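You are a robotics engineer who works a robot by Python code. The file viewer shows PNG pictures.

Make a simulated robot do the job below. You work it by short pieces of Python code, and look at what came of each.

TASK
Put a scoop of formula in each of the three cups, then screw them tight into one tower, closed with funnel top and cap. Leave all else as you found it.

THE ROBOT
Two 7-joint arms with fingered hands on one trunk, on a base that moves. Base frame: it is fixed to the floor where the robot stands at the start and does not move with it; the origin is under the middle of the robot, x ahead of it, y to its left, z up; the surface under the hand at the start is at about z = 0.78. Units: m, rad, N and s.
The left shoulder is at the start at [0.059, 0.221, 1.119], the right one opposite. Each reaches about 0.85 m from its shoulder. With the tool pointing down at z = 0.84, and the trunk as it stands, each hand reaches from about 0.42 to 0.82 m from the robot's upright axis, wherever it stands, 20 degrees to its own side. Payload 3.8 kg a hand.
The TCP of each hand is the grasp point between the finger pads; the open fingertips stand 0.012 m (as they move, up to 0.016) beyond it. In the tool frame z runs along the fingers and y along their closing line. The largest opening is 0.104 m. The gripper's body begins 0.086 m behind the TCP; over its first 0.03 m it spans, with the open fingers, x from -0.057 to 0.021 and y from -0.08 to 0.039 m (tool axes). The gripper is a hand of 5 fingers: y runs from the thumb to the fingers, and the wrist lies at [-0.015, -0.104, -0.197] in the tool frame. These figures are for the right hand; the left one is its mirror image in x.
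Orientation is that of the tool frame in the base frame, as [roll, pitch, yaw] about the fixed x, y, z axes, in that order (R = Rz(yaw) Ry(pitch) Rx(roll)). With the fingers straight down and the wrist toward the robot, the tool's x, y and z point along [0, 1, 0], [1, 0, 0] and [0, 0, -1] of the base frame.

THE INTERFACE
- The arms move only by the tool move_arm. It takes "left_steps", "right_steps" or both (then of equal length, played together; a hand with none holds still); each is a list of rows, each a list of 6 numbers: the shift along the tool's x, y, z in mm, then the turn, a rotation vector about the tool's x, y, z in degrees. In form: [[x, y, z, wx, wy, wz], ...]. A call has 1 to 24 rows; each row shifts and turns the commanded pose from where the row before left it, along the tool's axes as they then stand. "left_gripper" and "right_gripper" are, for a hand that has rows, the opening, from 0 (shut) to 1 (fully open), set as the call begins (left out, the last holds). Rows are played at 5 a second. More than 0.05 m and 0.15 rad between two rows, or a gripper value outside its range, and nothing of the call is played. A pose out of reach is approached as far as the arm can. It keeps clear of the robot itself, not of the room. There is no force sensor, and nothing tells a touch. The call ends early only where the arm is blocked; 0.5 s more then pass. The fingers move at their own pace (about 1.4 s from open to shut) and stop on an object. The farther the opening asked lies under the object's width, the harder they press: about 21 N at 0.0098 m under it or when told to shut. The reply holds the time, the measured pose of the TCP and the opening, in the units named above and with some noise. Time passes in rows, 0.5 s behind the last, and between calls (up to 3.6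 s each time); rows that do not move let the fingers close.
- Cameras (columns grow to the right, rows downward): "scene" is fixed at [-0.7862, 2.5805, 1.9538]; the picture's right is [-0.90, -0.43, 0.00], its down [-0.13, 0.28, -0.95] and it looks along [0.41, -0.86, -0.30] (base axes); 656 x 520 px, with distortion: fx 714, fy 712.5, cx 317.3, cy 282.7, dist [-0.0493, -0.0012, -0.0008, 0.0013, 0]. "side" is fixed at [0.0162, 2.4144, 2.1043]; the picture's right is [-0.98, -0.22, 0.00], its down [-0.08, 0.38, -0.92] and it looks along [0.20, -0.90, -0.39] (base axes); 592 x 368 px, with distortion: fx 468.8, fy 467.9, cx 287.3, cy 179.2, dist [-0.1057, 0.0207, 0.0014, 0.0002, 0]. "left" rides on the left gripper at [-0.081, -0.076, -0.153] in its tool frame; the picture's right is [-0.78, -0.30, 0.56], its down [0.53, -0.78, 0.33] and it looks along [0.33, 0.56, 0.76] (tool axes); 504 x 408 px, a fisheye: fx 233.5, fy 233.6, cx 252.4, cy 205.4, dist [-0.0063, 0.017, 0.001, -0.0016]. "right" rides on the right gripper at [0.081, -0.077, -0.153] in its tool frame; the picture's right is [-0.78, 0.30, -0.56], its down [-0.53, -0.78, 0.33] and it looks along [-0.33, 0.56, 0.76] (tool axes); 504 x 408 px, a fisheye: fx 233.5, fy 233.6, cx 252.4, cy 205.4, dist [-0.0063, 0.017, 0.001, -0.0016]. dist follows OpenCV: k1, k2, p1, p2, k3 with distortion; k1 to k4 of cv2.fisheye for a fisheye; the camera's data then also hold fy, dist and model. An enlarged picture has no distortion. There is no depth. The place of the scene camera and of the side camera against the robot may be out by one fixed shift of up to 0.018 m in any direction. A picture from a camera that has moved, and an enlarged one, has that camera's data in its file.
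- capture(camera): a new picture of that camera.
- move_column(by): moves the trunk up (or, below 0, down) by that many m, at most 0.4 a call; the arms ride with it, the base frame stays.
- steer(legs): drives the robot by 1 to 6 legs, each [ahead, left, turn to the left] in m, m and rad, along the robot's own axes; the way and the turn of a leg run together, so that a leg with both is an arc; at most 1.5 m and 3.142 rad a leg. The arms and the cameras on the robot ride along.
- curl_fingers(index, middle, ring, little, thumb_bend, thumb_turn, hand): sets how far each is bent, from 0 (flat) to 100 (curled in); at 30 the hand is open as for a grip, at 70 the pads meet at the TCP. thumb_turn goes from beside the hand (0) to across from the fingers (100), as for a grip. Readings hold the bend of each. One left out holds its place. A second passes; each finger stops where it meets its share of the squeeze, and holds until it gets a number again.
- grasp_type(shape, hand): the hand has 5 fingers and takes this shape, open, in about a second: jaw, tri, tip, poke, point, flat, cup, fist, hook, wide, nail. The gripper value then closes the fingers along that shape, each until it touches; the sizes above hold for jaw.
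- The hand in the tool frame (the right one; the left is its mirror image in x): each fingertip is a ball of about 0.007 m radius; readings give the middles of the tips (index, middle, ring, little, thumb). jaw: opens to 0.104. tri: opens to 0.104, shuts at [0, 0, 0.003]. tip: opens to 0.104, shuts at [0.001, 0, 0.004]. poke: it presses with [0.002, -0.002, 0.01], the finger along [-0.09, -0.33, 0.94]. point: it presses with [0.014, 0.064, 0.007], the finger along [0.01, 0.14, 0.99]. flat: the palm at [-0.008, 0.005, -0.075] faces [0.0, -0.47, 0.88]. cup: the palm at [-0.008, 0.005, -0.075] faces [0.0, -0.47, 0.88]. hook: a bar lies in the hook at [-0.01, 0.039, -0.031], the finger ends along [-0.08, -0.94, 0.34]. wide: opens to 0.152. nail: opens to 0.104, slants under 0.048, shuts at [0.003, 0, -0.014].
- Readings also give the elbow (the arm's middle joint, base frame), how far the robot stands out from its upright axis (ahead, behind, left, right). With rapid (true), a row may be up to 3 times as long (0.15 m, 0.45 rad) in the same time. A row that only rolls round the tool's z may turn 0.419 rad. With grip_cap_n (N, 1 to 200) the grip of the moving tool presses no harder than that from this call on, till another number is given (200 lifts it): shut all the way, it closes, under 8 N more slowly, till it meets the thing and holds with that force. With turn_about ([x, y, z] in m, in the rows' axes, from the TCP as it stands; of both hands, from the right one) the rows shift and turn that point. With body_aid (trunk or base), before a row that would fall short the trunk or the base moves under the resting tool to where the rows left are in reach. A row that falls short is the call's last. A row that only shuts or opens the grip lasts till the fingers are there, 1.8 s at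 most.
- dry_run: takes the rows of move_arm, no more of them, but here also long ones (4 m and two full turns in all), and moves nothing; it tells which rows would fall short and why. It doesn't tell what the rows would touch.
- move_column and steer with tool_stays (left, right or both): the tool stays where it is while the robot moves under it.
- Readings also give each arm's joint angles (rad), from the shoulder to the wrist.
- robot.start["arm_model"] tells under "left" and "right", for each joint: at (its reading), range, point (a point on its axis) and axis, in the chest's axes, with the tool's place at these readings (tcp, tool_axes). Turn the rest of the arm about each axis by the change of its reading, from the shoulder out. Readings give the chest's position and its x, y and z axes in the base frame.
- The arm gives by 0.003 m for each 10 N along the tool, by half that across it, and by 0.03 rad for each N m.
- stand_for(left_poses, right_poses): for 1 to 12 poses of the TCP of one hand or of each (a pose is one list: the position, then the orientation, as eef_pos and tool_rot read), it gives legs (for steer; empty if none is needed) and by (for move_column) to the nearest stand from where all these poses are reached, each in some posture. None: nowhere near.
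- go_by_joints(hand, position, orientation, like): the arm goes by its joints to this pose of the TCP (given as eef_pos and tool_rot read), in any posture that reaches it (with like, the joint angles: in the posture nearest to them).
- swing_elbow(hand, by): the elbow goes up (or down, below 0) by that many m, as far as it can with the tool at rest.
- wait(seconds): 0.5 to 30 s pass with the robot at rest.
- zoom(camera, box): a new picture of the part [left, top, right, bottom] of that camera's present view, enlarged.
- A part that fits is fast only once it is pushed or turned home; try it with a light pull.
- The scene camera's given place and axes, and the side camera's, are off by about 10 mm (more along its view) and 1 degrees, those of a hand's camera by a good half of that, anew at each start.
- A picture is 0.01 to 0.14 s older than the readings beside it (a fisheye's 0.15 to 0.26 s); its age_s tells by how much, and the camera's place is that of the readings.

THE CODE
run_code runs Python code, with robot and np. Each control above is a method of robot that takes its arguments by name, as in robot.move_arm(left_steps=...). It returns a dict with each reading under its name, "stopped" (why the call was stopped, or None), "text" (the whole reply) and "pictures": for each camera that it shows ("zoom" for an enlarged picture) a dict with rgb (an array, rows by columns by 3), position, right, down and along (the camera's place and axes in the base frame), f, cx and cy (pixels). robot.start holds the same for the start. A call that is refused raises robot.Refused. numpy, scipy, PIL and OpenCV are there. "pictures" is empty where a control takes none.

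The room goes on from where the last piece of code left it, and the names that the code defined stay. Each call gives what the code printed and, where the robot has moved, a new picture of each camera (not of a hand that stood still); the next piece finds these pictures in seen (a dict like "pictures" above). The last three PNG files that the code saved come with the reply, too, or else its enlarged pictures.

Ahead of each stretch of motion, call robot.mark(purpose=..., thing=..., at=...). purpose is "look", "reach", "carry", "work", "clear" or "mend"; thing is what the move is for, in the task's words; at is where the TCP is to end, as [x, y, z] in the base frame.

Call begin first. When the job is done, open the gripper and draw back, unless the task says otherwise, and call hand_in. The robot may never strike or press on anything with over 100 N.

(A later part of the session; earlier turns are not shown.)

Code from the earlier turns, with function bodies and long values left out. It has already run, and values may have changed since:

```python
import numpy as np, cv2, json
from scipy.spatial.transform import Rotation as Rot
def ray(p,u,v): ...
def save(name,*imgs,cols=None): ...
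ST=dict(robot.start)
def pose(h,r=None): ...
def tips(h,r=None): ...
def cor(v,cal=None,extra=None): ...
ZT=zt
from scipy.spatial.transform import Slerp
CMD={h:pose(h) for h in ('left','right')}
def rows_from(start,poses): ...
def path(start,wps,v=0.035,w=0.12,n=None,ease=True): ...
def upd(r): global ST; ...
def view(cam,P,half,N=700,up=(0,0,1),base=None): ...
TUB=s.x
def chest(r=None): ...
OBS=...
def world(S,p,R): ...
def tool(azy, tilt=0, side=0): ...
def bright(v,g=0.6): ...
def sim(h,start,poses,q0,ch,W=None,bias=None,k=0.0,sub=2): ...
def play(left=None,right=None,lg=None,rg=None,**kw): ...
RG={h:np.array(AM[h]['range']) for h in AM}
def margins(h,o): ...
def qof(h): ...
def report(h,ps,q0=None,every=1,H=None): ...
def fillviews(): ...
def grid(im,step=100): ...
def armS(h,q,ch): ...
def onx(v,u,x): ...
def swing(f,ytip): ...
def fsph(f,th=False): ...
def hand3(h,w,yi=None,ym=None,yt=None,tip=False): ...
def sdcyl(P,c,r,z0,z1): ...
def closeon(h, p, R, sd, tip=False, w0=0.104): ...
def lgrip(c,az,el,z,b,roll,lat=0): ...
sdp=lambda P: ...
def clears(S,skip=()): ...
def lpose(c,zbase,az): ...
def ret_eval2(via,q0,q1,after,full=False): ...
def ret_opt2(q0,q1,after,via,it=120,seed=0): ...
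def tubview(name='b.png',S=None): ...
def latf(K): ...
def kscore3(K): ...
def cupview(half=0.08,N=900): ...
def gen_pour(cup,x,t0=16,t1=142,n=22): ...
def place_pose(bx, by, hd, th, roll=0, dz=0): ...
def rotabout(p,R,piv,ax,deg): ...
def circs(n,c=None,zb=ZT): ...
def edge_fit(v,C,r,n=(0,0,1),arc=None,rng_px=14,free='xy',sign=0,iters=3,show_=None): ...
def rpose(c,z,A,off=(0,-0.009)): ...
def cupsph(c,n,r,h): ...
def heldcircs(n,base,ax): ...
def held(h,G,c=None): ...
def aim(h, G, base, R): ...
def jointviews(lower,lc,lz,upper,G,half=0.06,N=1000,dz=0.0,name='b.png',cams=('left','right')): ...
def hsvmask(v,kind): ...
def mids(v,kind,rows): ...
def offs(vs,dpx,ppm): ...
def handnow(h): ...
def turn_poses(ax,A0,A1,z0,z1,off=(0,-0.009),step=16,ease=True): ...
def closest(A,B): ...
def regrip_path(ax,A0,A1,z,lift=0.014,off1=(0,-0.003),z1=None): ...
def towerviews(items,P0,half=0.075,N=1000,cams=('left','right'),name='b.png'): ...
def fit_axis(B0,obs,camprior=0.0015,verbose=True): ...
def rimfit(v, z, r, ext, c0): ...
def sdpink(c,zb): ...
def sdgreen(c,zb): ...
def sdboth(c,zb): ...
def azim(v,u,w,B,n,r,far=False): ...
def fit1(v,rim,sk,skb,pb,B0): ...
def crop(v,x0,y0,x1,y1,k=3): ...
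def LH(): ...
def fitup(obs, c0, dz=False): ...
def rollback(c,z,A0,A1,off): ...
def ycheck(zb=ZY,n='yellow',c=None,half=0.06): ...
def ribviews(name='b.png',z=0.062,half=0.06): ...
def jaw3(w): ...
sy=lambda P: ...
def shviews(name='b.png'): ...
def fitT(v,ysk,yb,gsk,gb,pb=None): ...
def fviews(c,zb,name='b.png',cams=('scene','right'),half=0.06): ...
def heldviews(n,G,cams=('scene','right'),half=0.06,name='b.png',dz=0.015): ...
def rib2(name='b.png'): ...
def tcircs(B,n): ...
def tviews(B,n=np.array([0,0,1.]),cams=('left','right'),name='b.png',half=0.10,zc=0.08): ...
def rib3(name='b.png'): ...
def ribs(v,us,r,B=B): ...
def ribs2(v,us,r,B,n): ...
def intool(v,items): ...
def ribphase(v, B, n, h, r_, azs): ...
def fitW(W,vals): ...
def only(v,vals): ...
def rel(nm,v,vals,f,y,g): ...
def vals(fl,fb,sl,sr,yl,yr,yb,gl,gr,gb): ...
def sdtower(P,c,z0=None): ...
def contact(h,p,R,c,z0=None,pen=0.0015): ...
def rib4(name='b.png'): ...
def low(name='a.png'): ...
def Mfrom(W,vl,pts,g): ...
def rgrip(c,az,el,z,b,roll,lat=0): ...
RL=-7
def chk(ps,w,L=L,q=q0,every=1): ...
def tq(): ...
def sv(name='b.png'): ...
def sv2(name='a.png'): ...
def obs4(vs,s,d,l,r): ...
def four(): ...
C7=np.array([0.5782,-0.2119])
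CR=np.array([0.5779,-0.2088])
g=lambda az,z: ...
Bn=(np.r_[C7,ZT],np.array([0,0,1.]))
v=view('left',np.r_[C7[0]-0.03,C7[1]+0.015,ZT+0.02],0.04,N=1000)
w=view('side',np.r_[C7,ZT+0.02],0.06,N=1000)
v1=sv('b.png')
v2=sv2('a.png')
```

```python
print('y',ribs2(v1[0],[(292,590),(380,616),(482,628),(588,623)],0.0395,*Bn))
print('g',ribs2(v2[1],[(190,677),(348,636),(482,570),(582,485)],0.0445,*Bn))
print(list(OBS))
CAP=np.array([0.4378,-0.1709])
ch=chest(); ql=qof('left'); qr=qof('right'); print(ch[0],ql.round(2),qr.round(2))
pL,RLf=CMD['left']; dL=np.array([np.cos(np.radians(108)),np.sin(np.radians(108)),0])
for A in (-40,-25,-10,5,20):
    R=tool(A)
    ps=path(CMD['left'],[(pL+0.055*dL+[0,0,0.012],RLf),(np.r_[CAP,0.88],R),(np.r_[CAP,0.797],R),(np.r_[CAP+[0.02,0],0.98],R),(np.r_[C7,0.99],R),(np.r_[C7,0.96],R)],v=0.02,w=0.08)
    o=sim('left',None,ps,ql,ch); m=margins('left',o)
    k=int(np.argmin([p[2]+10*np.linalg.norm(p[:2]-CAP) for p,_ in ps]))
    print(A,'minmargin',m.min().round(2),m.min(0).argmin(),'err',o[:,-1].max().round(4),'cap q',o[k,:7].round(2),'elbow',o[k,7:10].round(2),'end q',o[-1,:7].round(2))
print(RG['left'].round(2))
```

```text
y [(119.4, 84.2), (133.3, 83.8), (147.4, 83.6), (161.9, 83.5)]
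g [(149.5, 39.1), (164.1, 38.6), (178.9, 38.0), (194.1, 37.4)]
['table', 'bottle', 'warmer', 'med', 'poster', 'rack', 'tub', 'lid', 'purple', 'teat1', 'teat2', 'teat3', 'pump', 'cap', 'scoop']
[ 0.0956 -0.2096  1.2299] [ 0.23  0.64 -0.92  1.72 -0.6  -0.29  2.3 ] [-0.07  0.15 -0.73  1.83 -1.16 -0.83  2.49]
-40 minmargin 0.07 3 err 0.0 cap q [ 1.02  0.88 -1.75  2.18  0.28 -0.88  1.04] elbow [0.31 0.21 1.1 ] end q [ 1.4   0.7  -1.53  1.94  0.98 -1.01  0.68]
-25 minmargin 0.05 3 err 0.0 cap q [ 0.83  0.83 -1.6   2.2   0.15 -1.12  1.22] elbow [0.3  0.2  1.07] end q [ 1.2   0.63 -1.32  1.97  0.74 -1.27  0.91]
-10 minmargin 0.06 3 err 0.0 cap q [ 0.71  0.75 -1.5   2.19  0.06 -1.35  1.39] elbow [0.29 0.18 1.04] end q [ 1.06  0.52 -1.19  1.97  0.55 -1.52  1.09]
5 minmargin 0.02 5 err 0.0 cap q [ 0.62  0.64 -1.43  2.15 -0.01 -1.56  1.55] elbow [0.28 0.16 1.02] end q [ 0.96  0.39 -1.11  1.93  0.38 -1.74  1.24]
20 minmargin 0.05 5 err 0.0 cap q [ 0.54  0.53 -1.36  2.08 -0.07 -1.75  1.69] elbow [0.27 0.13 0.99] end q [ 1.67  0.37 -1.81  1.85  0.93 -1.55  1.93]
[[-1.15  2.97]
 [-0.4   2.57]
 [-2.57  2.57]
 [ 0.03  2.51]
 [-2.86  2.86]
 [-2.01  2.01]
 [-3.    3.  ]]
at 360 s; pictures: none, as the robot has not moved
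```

```python
C8=np.array([0.5772,-0.2137])
A=-15; RT=tool(A)
def rb(az,back,z,el=23): 
    return rgrip(CR,az,el,z,back,RL)
wr=[rb(33,0.001,0.103),rb(35,0.008,0.106),rb(45,0.05,0.115),rb(58,0.11,0.135),rb(63,0.15,0.15)]
psr=[rb(33,0.001,0.096),rb(33,0.001,0.1015),rb(33,0.001,0.103),rb(33,0.002,0.104)]
psr+=path(psr[-1],wr[1:],v=0.02,w=0.08)
PG=(np.r_[CAP,0.835],RT)
mid=(np.array([0.50,-0.135,0.845]),Slerp([0,1],Rot.from_matrix([RLf,RT]))(0.3).as_matrix())
psl=path(CMD['left'],[(pL+0.025*dL+[0,0,0.005],RLf),(pL+0.055*dL+[-0.004,0,0.016],RLf),mid,(np.r_[CAP+[0.01,0.005],0.85],Slerp([0,1],Rot.from_matrix([RLf,RT]))(0.85).as_matrix()),PG],v=0.018,w=0.11)
print(len(psl),len(psr))
ol=sim('left',None,psl,ql,ch); orr=sim('right',None,psr,qr,ch); ml=margins('left',ol); mr=margins('right',orr)
for k in range(max(len(psl),len(psr))):
    i=min(k,len(psl)-1); j=min(k,len(psr)-1)
    SL=world(hand3('left',0.104),*psl[i]); SR=world(hand3('right',0.088),*psr[j])
    AL=armS('left',ol[i,:7],ch); AR=armS('right',orr[j,:7],ch)
    print(k,'L',np.round(psl[i][0],3),round((sdtower(SL[:,:3],C8)-SL[:,3]).min()*1e3),clears(SL)[:2],clears(AL)[0],ml[i].min().round(2),'| R',round((sdtower(SR[:,:3],C8)-SR[:,3]).min()*1e3),clears(SR)[0],clears(AR)[0],mr[j].min().round(2),'| LR',closest(np.r_[SL,AL],np.r_[SR,AR])[0])
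```

```text
16 15
Traceback (most recent call last):
  File "code317", line 17, in <module>
    print(k,'L',np.round(psl[i][0],3),round((sdtower(SL[:,:3],C8)-SL[:,3]).min()*1e3),clears(SL)[:2],clears(AL)[0],ml[i].min().round(2),'| R',round((sdtower(SR[:,:3],C8)-SR[:,3]).min()*1e3),clears(SR)[0],clears(AR)[0],mr[j].min().round(2),'| LR',closest(np.r_[SL,AL],np.r_[SR,AR])[0])
                                                                                      ~~~~~~^^^^
  File "code113", line 4, in clears
    o={n:float((f(S[:,:3])-S[:,3]).min()) for n,f in OBS.items() if n not in skip}; return [(n,round(v*1e3)) for n,v in sorted(o.items(),key=lambda a:a[1])[:3]]
                ~^^^^^^^^^
  File "code15", line 25, in sd_tub
    q=(P-Ct)@Rt; s=sdrr(q[:,:2],TUB[4],TUB[5],TUB[6])
       ~^~~
ValueError: operands could not be broadcast together with shapes (102,3) (2,)
at 360 s; pictures: none, as the robot has not moved
```

```python
Ct=np.array([TUB[0],TUB[1],0])
def both(psl,psr,wl,wr_,ql,qr):
    ol=sim('left',None,psl,ql,ch); orr=sim('right',None,psr,qr,ch); ml=margins('left',ol); mr=margins('right',orr)
    for k in range(max(len(psl),len(psr))):
        i=min(k,len(psl)-1); j=min(k,len(psr)-1)
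        SL=world(hand3('left',wl),*psl[i]); SR=world(hand3('right',wr_),*psr[j])
        AL=armS('left',ol[i,:7],ch); AR=armS('right',orr[j,:7],ch)
        print(k,'L',np.round(psl[i][0],3),round((sdtower(SL[:,:3],C8)-SL[:,3]).min()*1e3),clears(SL)[:2],clears(AL)[0],ml[i].min().round(2),'| R',round((sdtower(SR[:,:3],C8)-SR[:,3]).min()*1e3),clears(SR)[0],clears(AR)[0],mr[j].min().round(2),'| LR',closest(np.r_[SL,AL],np.r_[SR,AR])[0])
    return ol,orr
ol,orr=both(psl,psr,0.104,0.088,ql,qr)
```

```text
0 L [ 0.568 -0.202  0.803] 1 [('table', 4), ('purple', 27)] ('purple', 41) 0.7 | R -3 ('teat1', 23) ('table', 113) 0.52 | LR 18
1 L [ 0.564 -0.189  0.805] 3 [('table', 6), ('purple', 26)] ('purple', 43) 0.69 | R -1 ('teat1', 28) ('table', 119) 0.52 | LR 30
2 L [ 0.558 -0.174  0.81 ] 11 [('table', 11), ('purple', 28)] ('purple', 49) 0.67 | R 0 ('teat1', 30) ('table', 120) 0.52 | LR 43
3 L [ 0.552 -0.159  0.816] 21 [('table', 17), ('purple', 34)] ('purple', 58) 0.65 | R 1 ('teat1', 31) ('table', 121) 0.52 | LR 54
4 L [ 0.542 -0.15   0.823] 27 [('table', 28), ('cap', 31)] ('purple', 77) 0.59 | R 6 ('teat1', 32) ('table', 124) 0.55 | LR 57
5 L [ 0.527 -0.142  0.832] 29 [('cap', 31), ('table', 38)] ('purple', 101) 0.5 | R 9 ('teat1', 35) ('teat2', 131) 0.58 | LR 62
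6 L [ 0.512 -0.137  0.841] 30 [('cap', 37), ('table', 46)] ('purple', 124) 0.4 | R 12 ('teat1', 38) ('teat2', 129) 0.5 | LR 71
7 L [ 0.499 -0.135  0.845] 31 [('cap', 41), ('table', 51)] ('purple', 140) 0.34 | R 20 ('teat1', 44) ('teat2', 129) 0.43 | LR 81
8 L [ 0.488 -0.137  0.847] 29 [('cap', 44), ('table', 53)] ('purple', 153) 0.28 | R 32 ('teat2', 49) ('teat2', 131) 0.38 | LR 91
9 L [ 0.478 -0.143  0.848] 27 [('cap', 47), ('table', 55)] ('purple', 166) 0.24 | R 45 ('teat2', 51) ('teat2', 136) 0.34 | LR 99
10 L [ 0.469 -0.149  0.849] 26 [('cap', 49), ('table', 57)] ('purple', 177) 0.21 | R 58 ('teat2', 56) ('teat2', 144) 0.31 | LR 106
11 L [ 0.46  -0.157  0.85 ] 26 [('cap', 53), ('table', 59)] ('purple', 188) 0.19 | R 72 ('teat2', 62) ('teat2', 154) 0.28 | LR 112
12 L [ 0.453 -0.163  0.85 ] 28 [('cap', 57), ('table', 61)] ('pump', 194) 0.18 | R 87 ('teat2', 70) ('teat2', 166) 0.27 | LR 116
13 L [ 0.445 -0.167  0.849] 29 [('cap', 61), ('table', 62)] ('pump', 184) 0.19 | R 99 ('teat2', 76) ('teat2', 176) 0.26 | LR 119
14 L [ 0.44 -0.17  0.84] 30 [('table', 52), ('cap', 58)] ('pump', 178) 0.21 | R 105 ('tub', 79) ('teat2', 181) 0.25 | LR 118
15 L [ 0.438 -0.171  0.835] 31 [('table', 47), ('cap', 53)] ('pump', 175) 0.23 | R 105 ('tub', 79) ('teat2', 181) 0.25 | LR 113
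at 360 s; pictures: none, as the robot has not moved
```

```python
robot.mark(purpose='clear',thing='tower of cups',at=[float(x) for x in psl[3][0]])
r=robot.curl_fingers(middle=30,thumb_bend=30,hand='left'); upd(r)
print(ST['left_bend'],ST['left_width'],tq())
r=play(left=psl[:4],right=[rb(33,0.001,0.093),rb(33,0.001,0.097),rb(33,0.001,0.0995),rb(33,0.001,0.100)])
print(tq(), pose('right')[0], pose('left')[0], ST['right_width'])
vs=four()
```

```text
[28.0, 30.0, 95.0, 96.0, 15.0, 99.0] 0.1157 [0.27, 0.35]
[0.2, 0.26] [ 0.5782 -0.2137  0.8813] [ 0.5508 -0.1598  0.8155] 0.0494
at 363 s; pictures: scene, left, side, a.png, b.png
```

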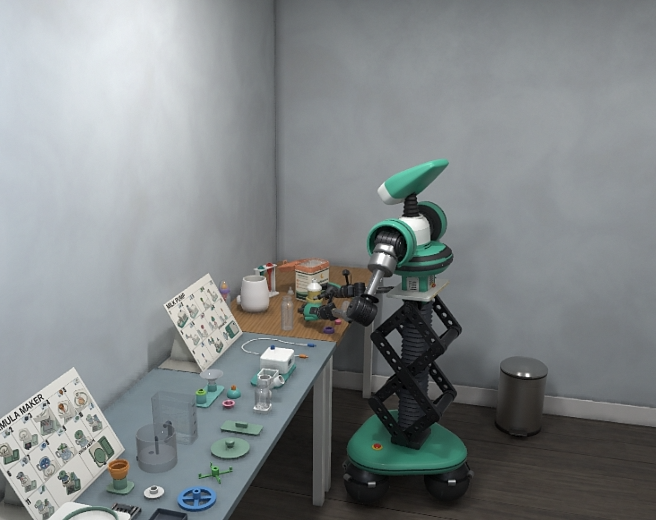

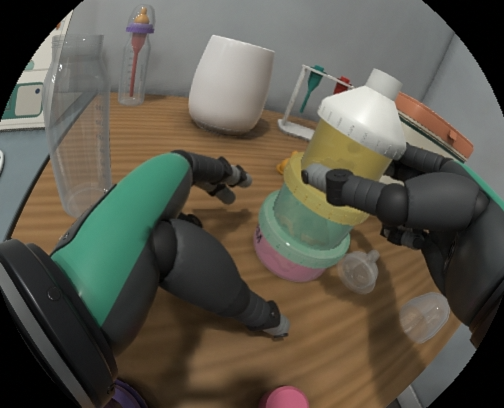

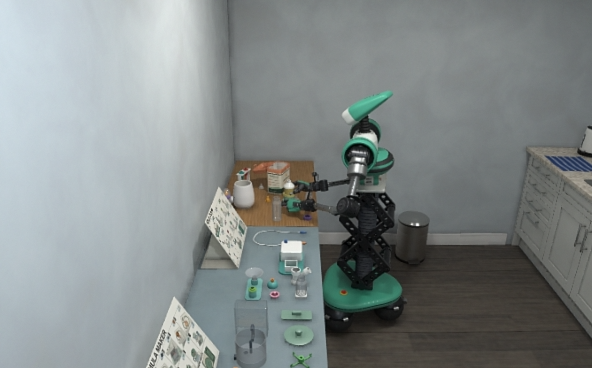

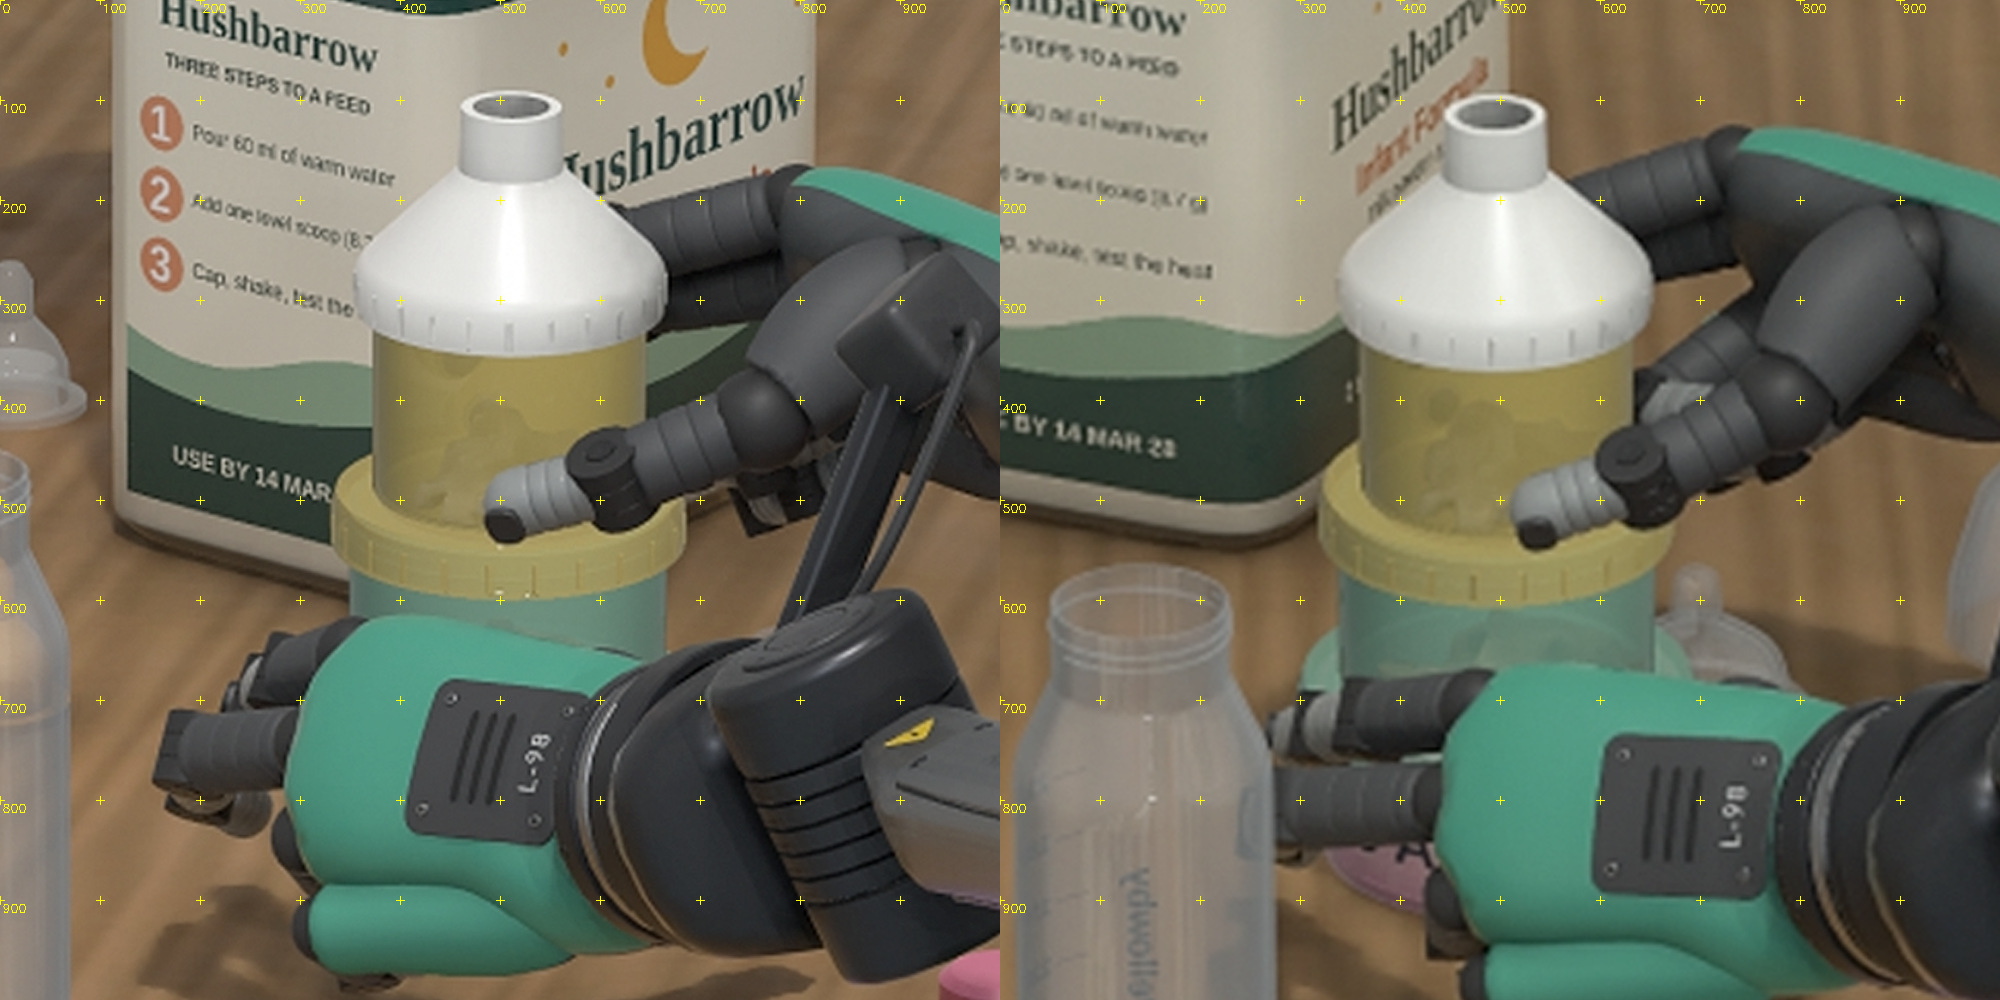

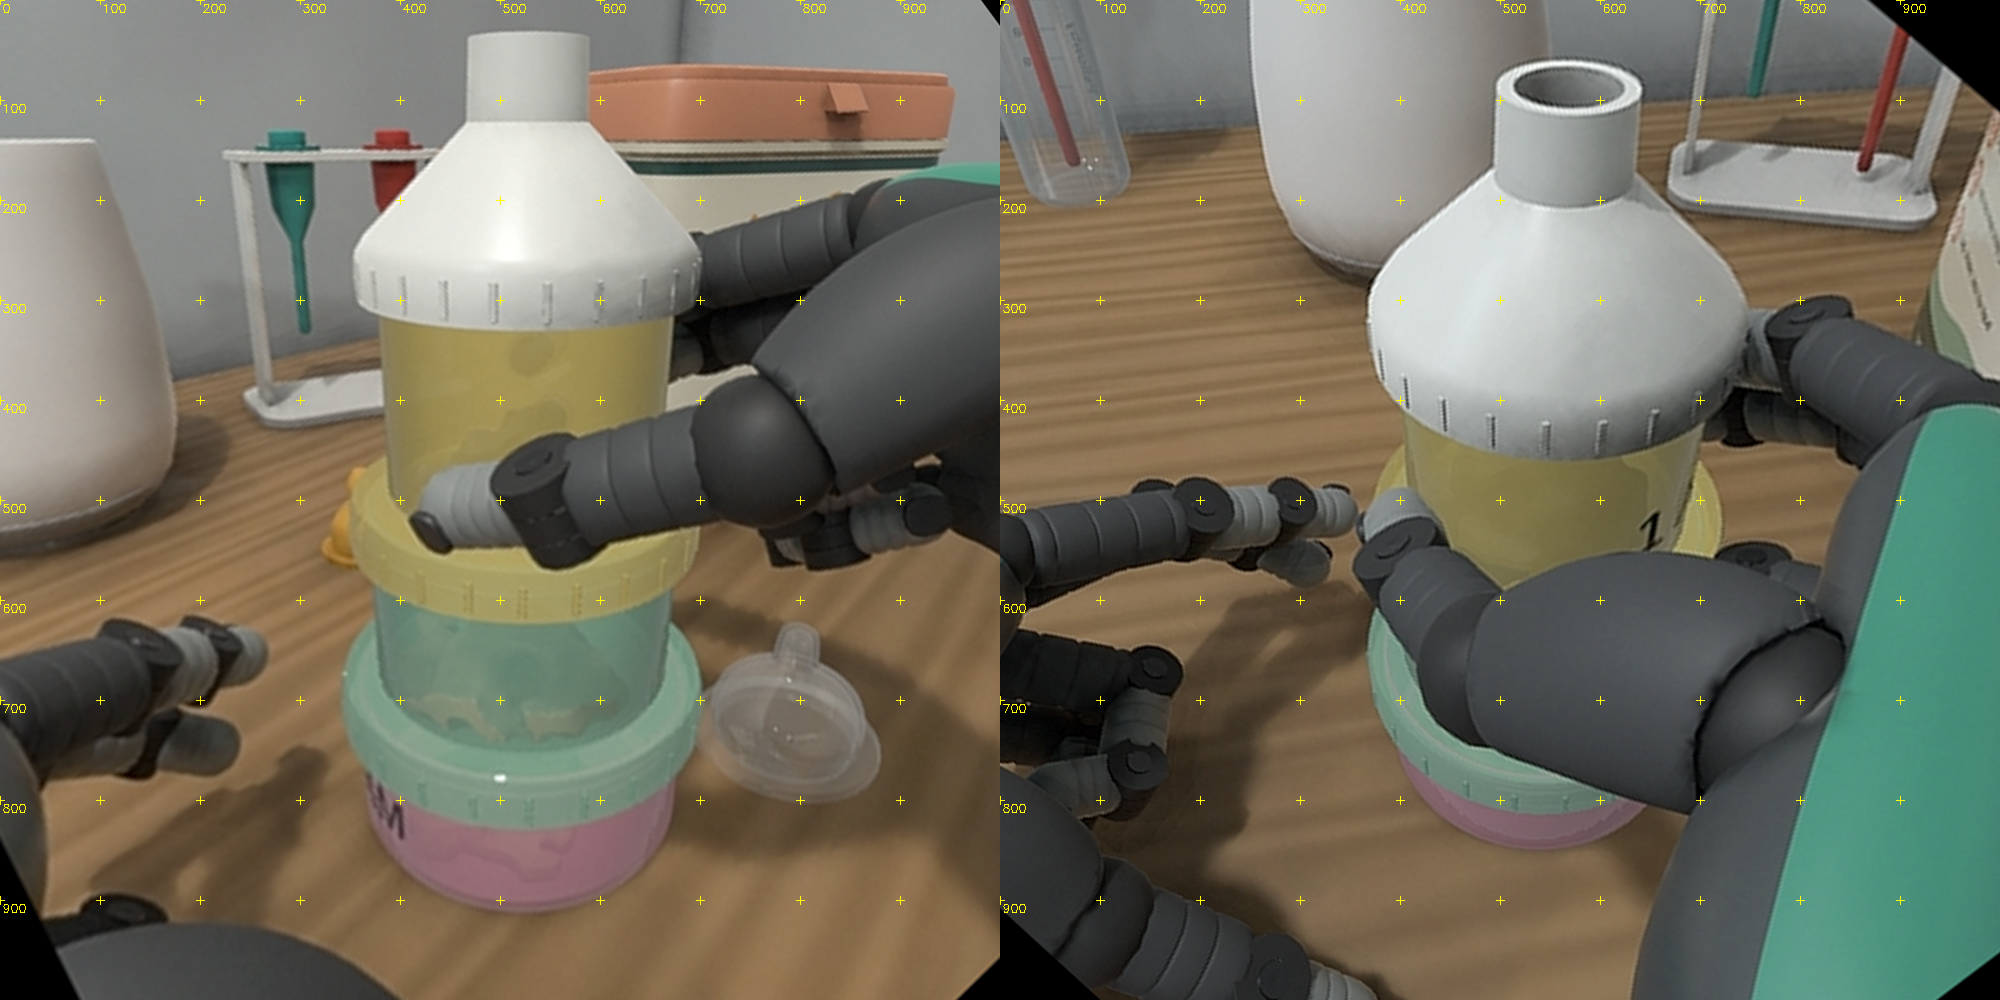

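```python
o_=[]
for v,a_ in ((vs[0],[460,563,355,668,356,331,688]),(vs[1],[444,548,338,652,372,318,675])):
    o_+=[(v,0.172,0.0111,[a_[0],a_[1],None,None]),(v,0.137,0.0342,[a_[2],a_[3],None,None]),(v,0.1325,0.0342,[None,None,None,a_[4]]),(v,0.084,0.039,[a_[5],a_[6],None,None])]
v=vs[2]; o_+=[(v,0.172,0.0111,[468,590,None,None]),(v,0.137,0.0342,[354,702,None,None]),(v,0.1325,0.0342,[None,None,None,331]),(v,0.084,0.039,[350,None,None,None]),(v,0.0788,0.039,[None,None,None,625]),(v,0.036,0.044,[343,702,None,None]),(v,0,0.0381,[None,None,None,913])]
v=vs[3]; o_+=[(v,0.172,0.0111,[495,641,None,None]),(v,0.137,0.0342,[367,751,None,None]),(v,0.1325,0.0342,[None,None,None,461]),(v,0,0.0381,[None,None,None,850])]
B,n=fit_axis(np.array([0.577,-0.212,ZT]),o_)
v=view('left',np.r_[B[0]-0.015,B[1]+0.025,ZT+0.028],0.035,N=1000); w=view('left',np.r_[B[0]-0.02,B[1]+0.015,ZT+0.06],0.045,N=1000)
save('a.png',grid(bright(v,0.8)['rgb'].copy()),grid(bright(w,0.8)['rgb'].copy()))
```

```text
res [ 1.1  0.3  0.1 -0.5 -0.1  0.5 -1.4  0.8 -0.3  1.   0.1 -0.1  0.3 -1.6 -0.  -0.3  0.  -0.5  0.4  0.1 -1.3  1.  -0.2  0.9  0.1 -0.7  0.8 -0.6 -0.5  0.3] cam [ 0.6  0.7 -0.5  1.7  0.8 -0.4 -0.7  1.1  0.6 -1.6 -2.6  0.3]
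base [ 0.5785 -0.2141  0.7811] lean deg [-0.4  0.5]
at 363 s; pictures: a.png
```

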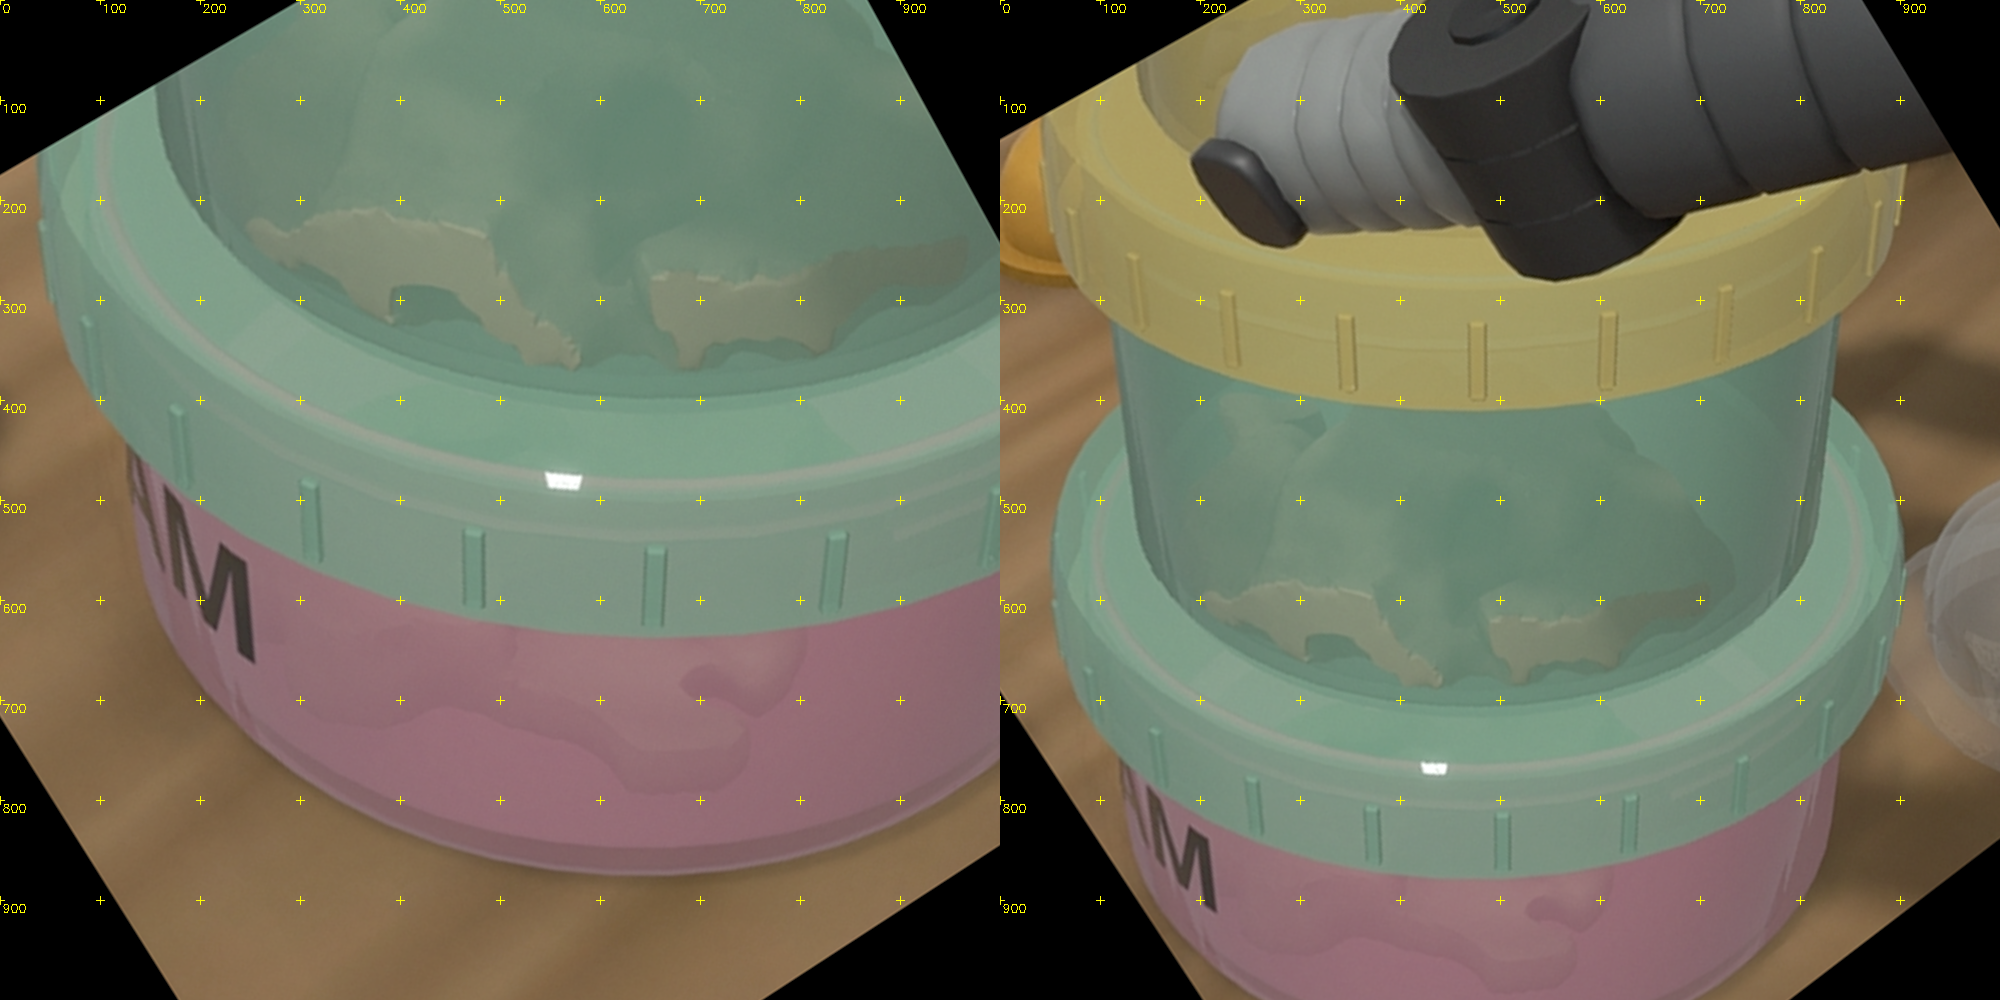

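```python
B2,n2=fit_axis(B,[(w,0.0365,0.044,[52,903,None,None]),(w,0.031,0.044,[None,None,None,880]),(w,0.0788,0.039,[None,None,None,411]),(w,0.085,0.039,[42,905,None,None]),(v,0,0.0381,[None,None,None,877]),(v,0.031,0.044,[None,None,None,638]),(v,0.037,0.044,[38,None,None,None])],camprior=0.0001)
print('g',ribs2(v,[(90,355),(181,448),(312,520),(475,570),(655,587),(835,573)],0.0445,B2,n2))
print('M V',ribs2(v,[(212,608),(250,658),(182,588)],0.0395,B2,n2))
print('y',ribs2(w,[(232,330),(347,353),(479,362),(608,351),(724,325)],0.0395,B2,n2))
print('g',ribs2(w,[(256,806),(373,835),(503,842),(630,824),(742,786)],0.0445,B2,n2))
```

```text
res [ 0.5 -0.9  0.8 -1.  -0.4  0.4 -0.8  1.   0.5] cam [-0. -0. -0.  0.  0.  0.]
base [ 0.5784 -0.2133  0.7824] lean deg [-1.   0.8]
g [(83.8, 36.9), (98.3, 36.5), (113.0, 36.7), (127.7, 36.6), (142.5, 36.7), (157.3, 36.6)]
M V [(90.1, 13.1), (96.7, 11.4), (82.9, 10.9)]
y [(111.1, 83.2), (125.4, 83.3), (140.2, 83.2), (154.7, 83.3), (169.3, 83.2)]
g [(113.2, 36.6), (127.7, 36.7), (142.5, 36.6), (157.3, 36.7), (172.2, 36.4)]
at 363 s; pictures: none, as the robot has not moved
```

```python
psr=[rb(33,0.001,0.101),rb(33,0.001,0.1025),rb(33,0.002,0.104)]
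psr+=path(psr[-1],wr[1:],v=0.02,w=0.08)
robot.mark(purpose='clear',thing='tower of cups',at=[float(x) for x in psr[5][0]])
r=play(left=psl[4:9],right=psr[:5],rg=0.85)
print(r['bad'],ST['left_shape'],ST['right_width'])
if not r['bad']:
    robot.mark(purpose='reach',thing='cap',at=[float(CAP[0]),float(CAP[1]),0.796])
    r=play(left=path(psl[8],psl[9:],n=9),right=psr[5:],lg=0.5)
print(ST['left_shape'],ST['left_bend'],ST['left_width'],pose('left')[0],pose('right')[0],qof('left').round(2))
print(ST['left_fingertips'])
vs=[view(c,np.r_[CAP,ZT+0.02],0.05,N=1000) for c in ('scene','side','left','right')]
save('a.png',*[grid(bright(v,0.85)['rgb'].copy()) for v in vs[:2]])
save('b.png',*[grid(bright(v,0.85)['rgb'].copy()) for v in vs[2:]])
```

```text
False fingers 0.0904
tri [50.0, 50.0, 95.0, 96.0, 50.0, 100.0] 0.0515 [ 0.4372 -0.1736  0.8347] [ 0.511  -0.3456  0.9296] [ 0.71  0.78 -1.43  2.29  0.13 -1.37  1.27]
[[-0.0076, 0.0327, 0.0034], [0.0088, 0.0329, 0.004], [0.0251, -0.0067, -0.0551], [0.0357, -0.0082, -0.0606], [0.0004, -0.0335, 0.0027]]
at 367 s; pictures: scene, right, left, side, a.png, b.png
```

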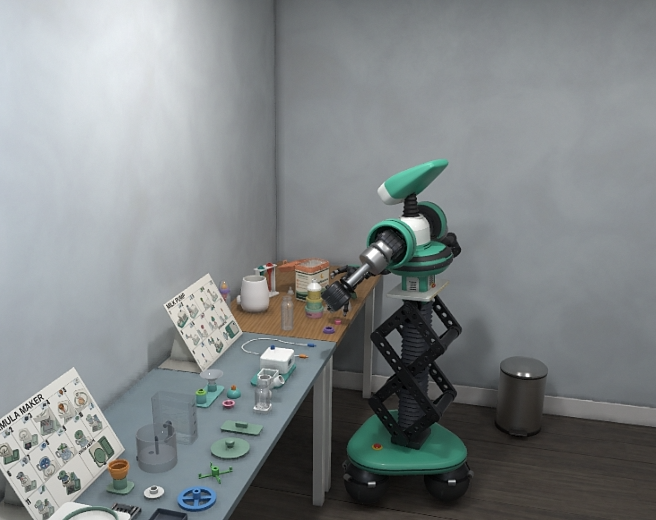

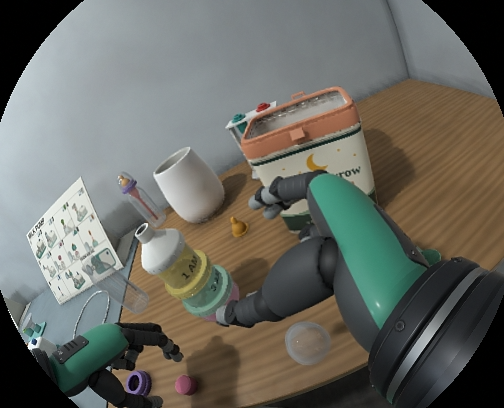

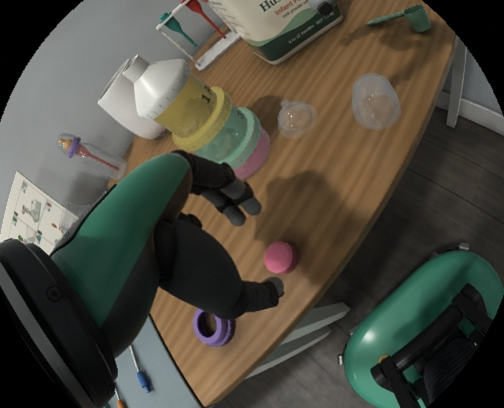

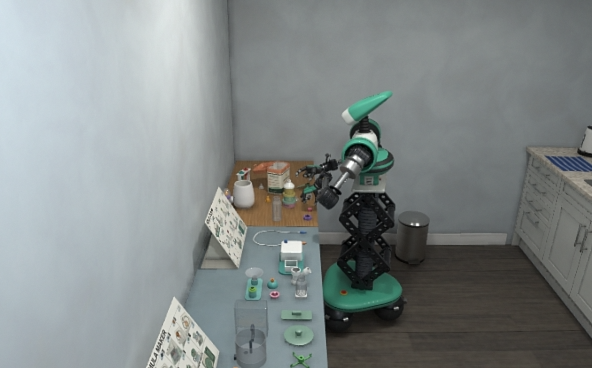

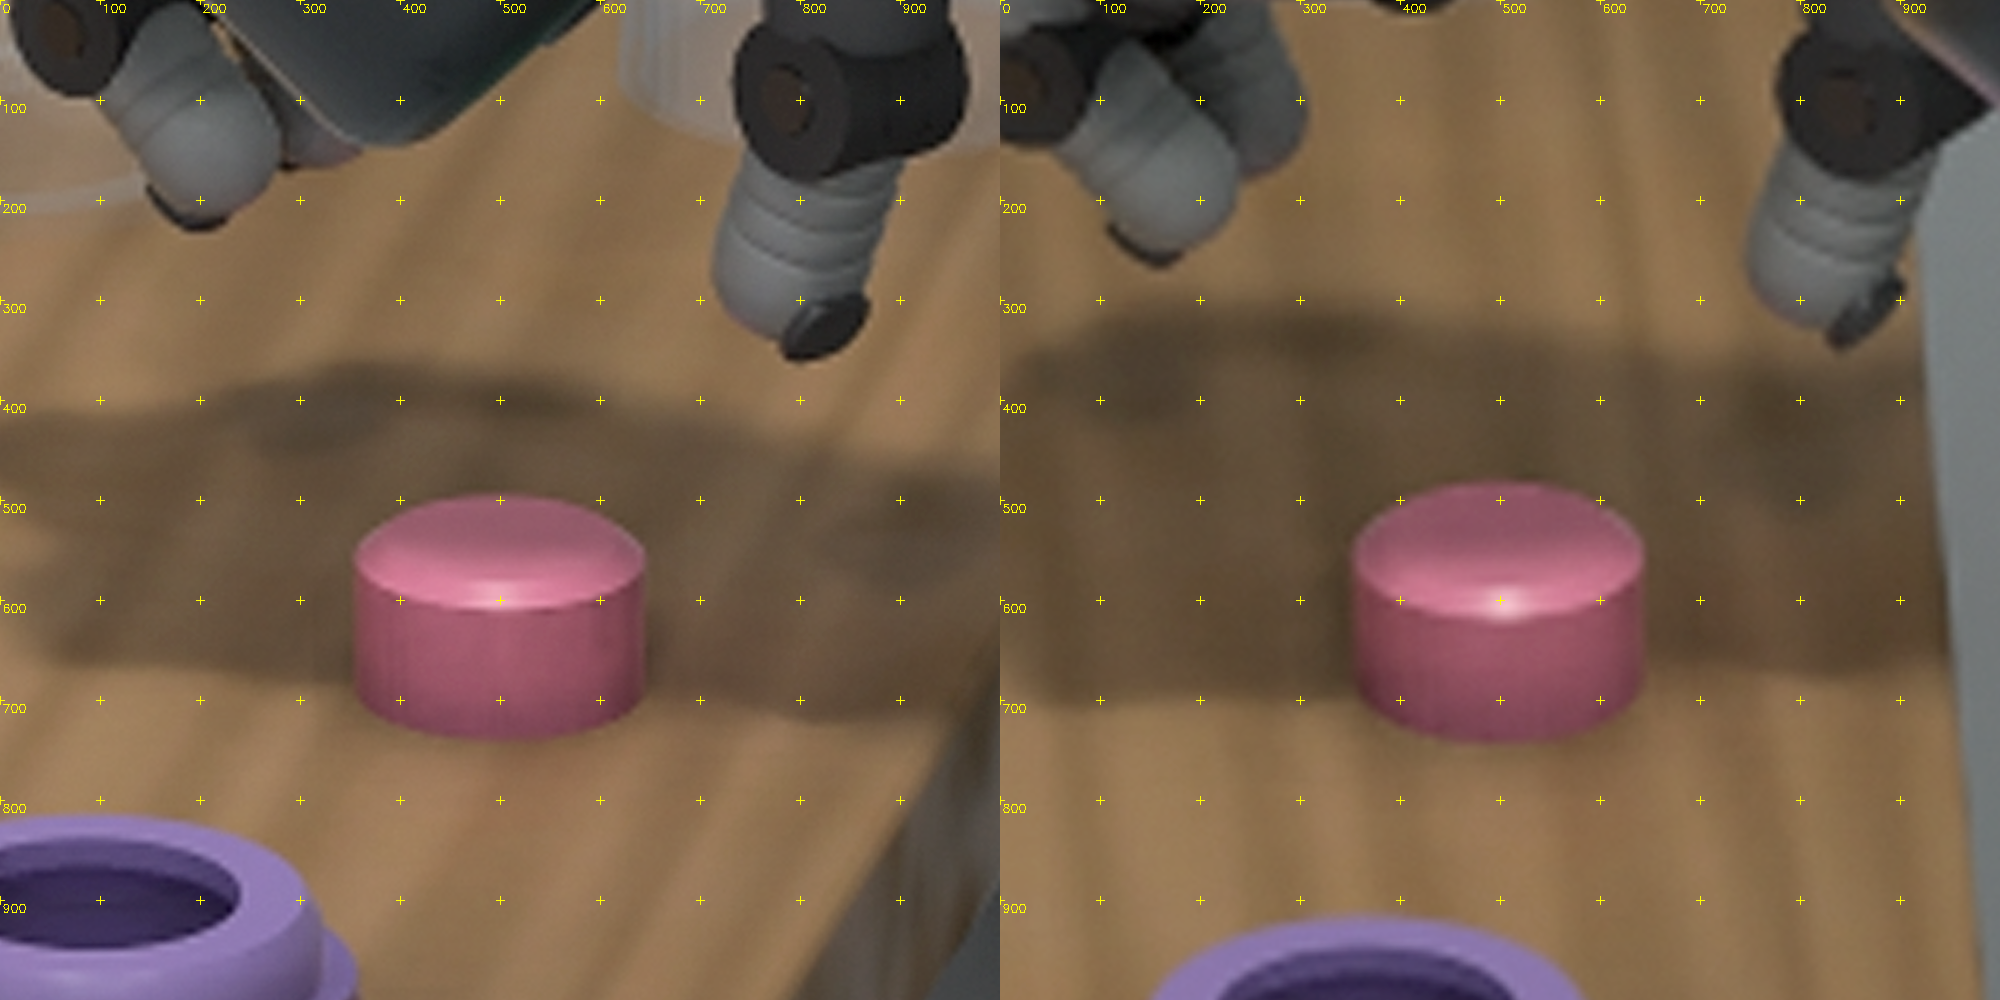

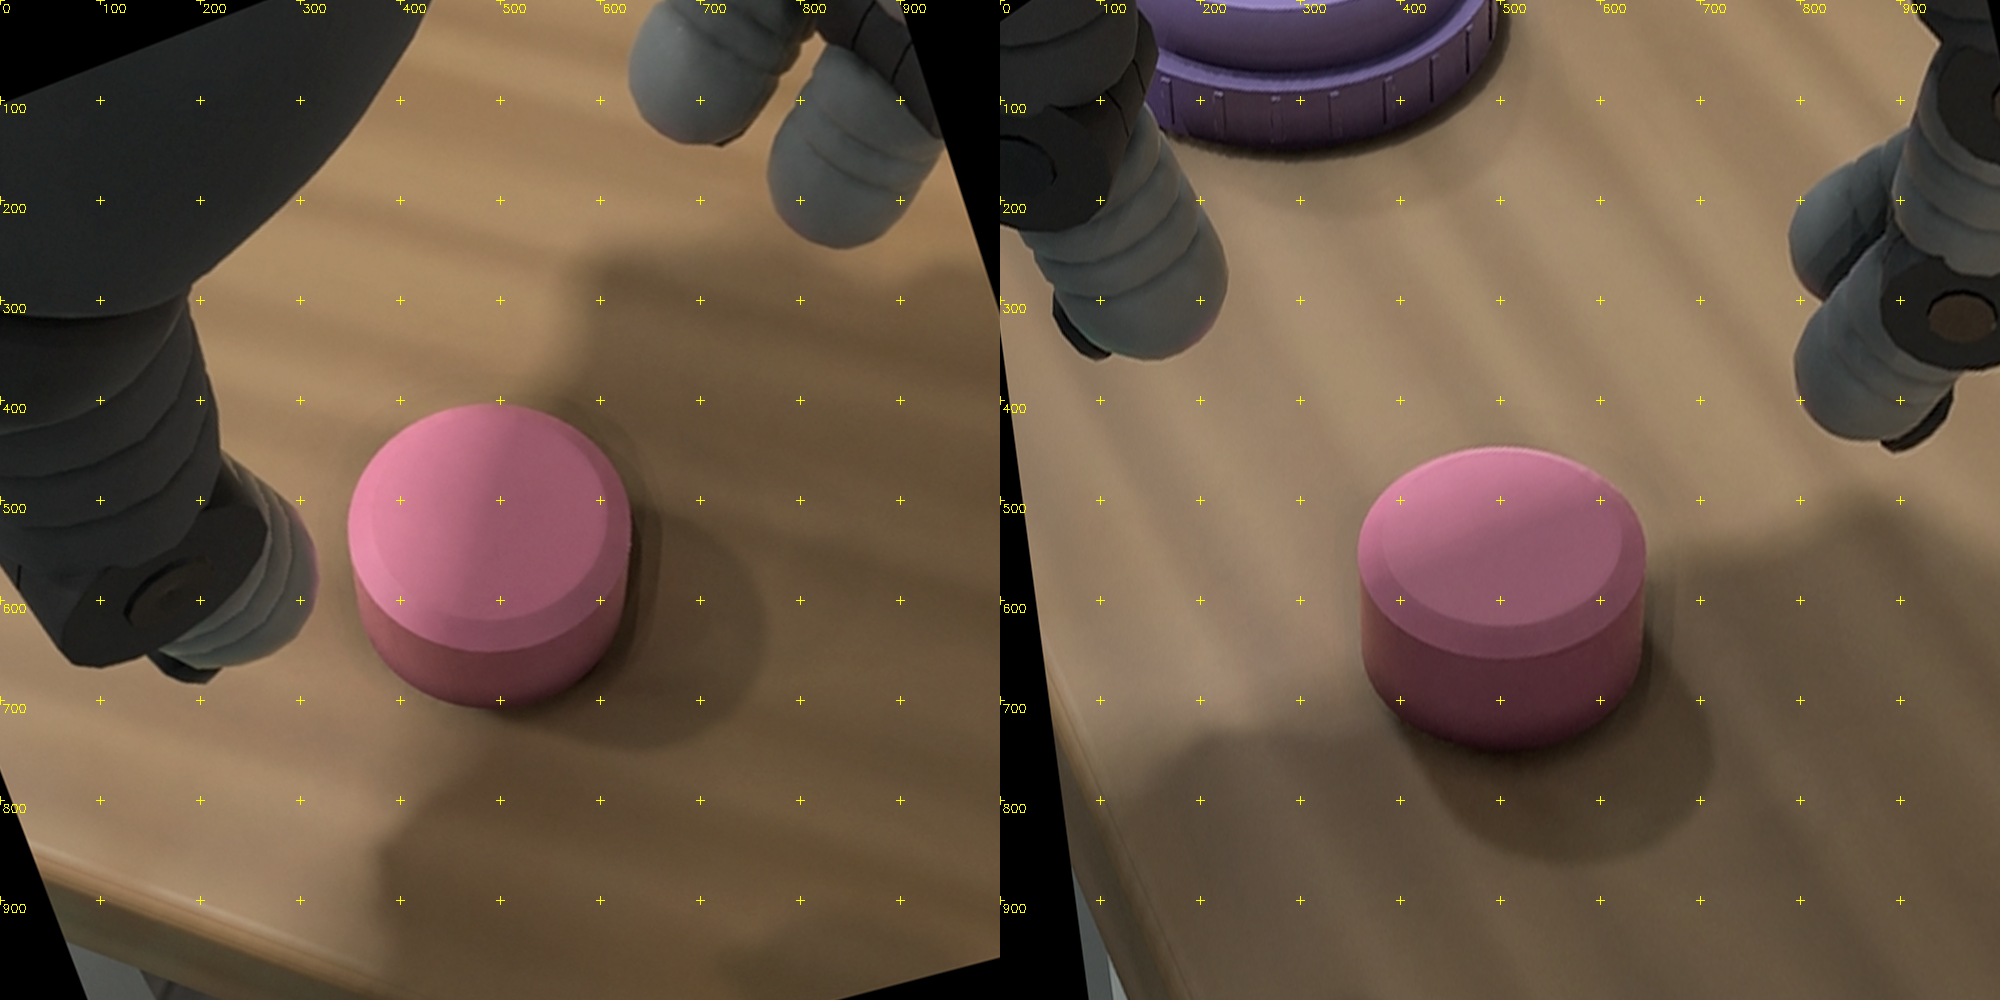

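```python
oc=[(vs[0],0.007,0.0146,[355,646,None,None]),(vs[0],0,0.0146,[None,None,None,739]),(vs[0],0.014,0.0146,[None,None,None,608]),
(vs[1],0.007,0.0146,[353,645,None,None]),(vs[1],0,0.0146,[None,None,None,743]),(vs[1],0.014,0.0146,[None,None,None,619]),
(vs[2],0.014,0.0146,[348,632,404,652]),(vs[2],0,0.0146,[None,None,None,709]),
(vs[3],0.014,0.0146,[358,646,None,658]),(vs[3],0,0.0146,[None,None,None,750])]
Bc,nc=fit_axis(np.r_[CAP,ZT],oc)
def tri_pt(obs):
    M=np.zeros((3,3)); b=np.zeros(3)
    for v,u,w in obs:
        c=cor(v); d=ray(c,u,w); d=d/np.linalg.norm(d); Pm=np.eye(3)-np.outer(d,d); M+=Pm; b+=Pm@np.array(c['position'])
    X=np.linalg.solve(M,b)
    return X,[round(float(np.linalg.norm(np.cross(X-np.array(cor(v)['position']),ray(cor(v),u,w)/np.linalg.norm(ray(cor(v),u,w))))*1e3),1) for v,u,w in obs]
th=tri_pt([(vs[0],783,270),(vs[1],817,260),(vs[2],230,578),(vs[3],148,280)])
mi=tri_pt([(vs[0],207,145),(vs[1],167,180),(vs[2],708,70),(vs[3],862,235)])
ix=tri_pt([(vs[1],237,112),(vs[2],846,168),(vs[3],872,362)])
print(th,mi,ix,sep='\n'); print(tips('left')[[4,1,0]])
p,R=CMD['left']; print('cmd tips',p+np.array(ST['left_fingertips'])[[4,1,0]]@R.T)
```

```text
res [-0.1  0.  -0.   0.1  0.1 -0.1  0.2 -0.1  0.   0.1 -0.1 -0.   0.2 -0.1  0.   0.  -0.2] cam [-0.2 -0.2  0.2  0.1 -0.1  0.3  0.   1.   0.1  0.1 -0.7 -0.6]
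base [ 0.4378 -0.1708  0.7798] lean deg [0.2 0.1]
(array([ 0.4051, -0.1656,  0.8316]), [0.2, 0.1, 0.3, 0.3])
(array([ 0.4718, -0.1737,  0.8317]), [0.4, 0.0, 0.2, 0.3])
(array([ 0.4679, -0.1901,  0.8317]), [0.4, 0.3, 0.5])
[[ 0.4049 -0.1646  0.832 ]
 [ 0.4713 -0.1735  0.8307]
 [ 0.4669 -0.1893  0.8313]]
cmd tips [[ 0.4055 -0.1618  0.8323]
 [ 0.4719 -0.1709  0.831 ]
 [ 0.4674 -0.1867  0.8316]]
at 367 s; pictures: none, as the robot has not moved
```

```python
G=(np.r_[Bc[:2]+[0,0.003],ZT+0.0137]-RT@np.array([0.0005,0.0005,0]),RT)
robot.mark(purpose='reach',thing='cap',at=[float(x) for x in G[0]])
ps=path(CMD['left'],[(G[0]+[0,0,0.018],RT),G],n=6)
r=play(left=ps,lg=0.42)
print(pose('left')[0],G[0],tips('left')[[4,1,0]])
vs=[view(c,np.r_[CAP,ZT+0.012],0.04,N=1000) for c in ('scene','side','left','right')]
save('a.png',*[grid(bright(v,0.85)['rgb'].copy()) for v in vs[:2]])
save('b.png',*[grid(bright(v,0.85)['rgb'].copy()) for v in vs[2:]])
```

```text
[ 0.4358 -0.1703  0.7931] [ 0.4372 -0.1681  0.7937] [[ 0.4064 -0.1627  0.7899]
 [ 0.4663 -0.1691  0.7893]
 [ 0.4621 -0.1858  0.7896]]
at 369 s; pictures: scene, left, side, a.png, b.png
```

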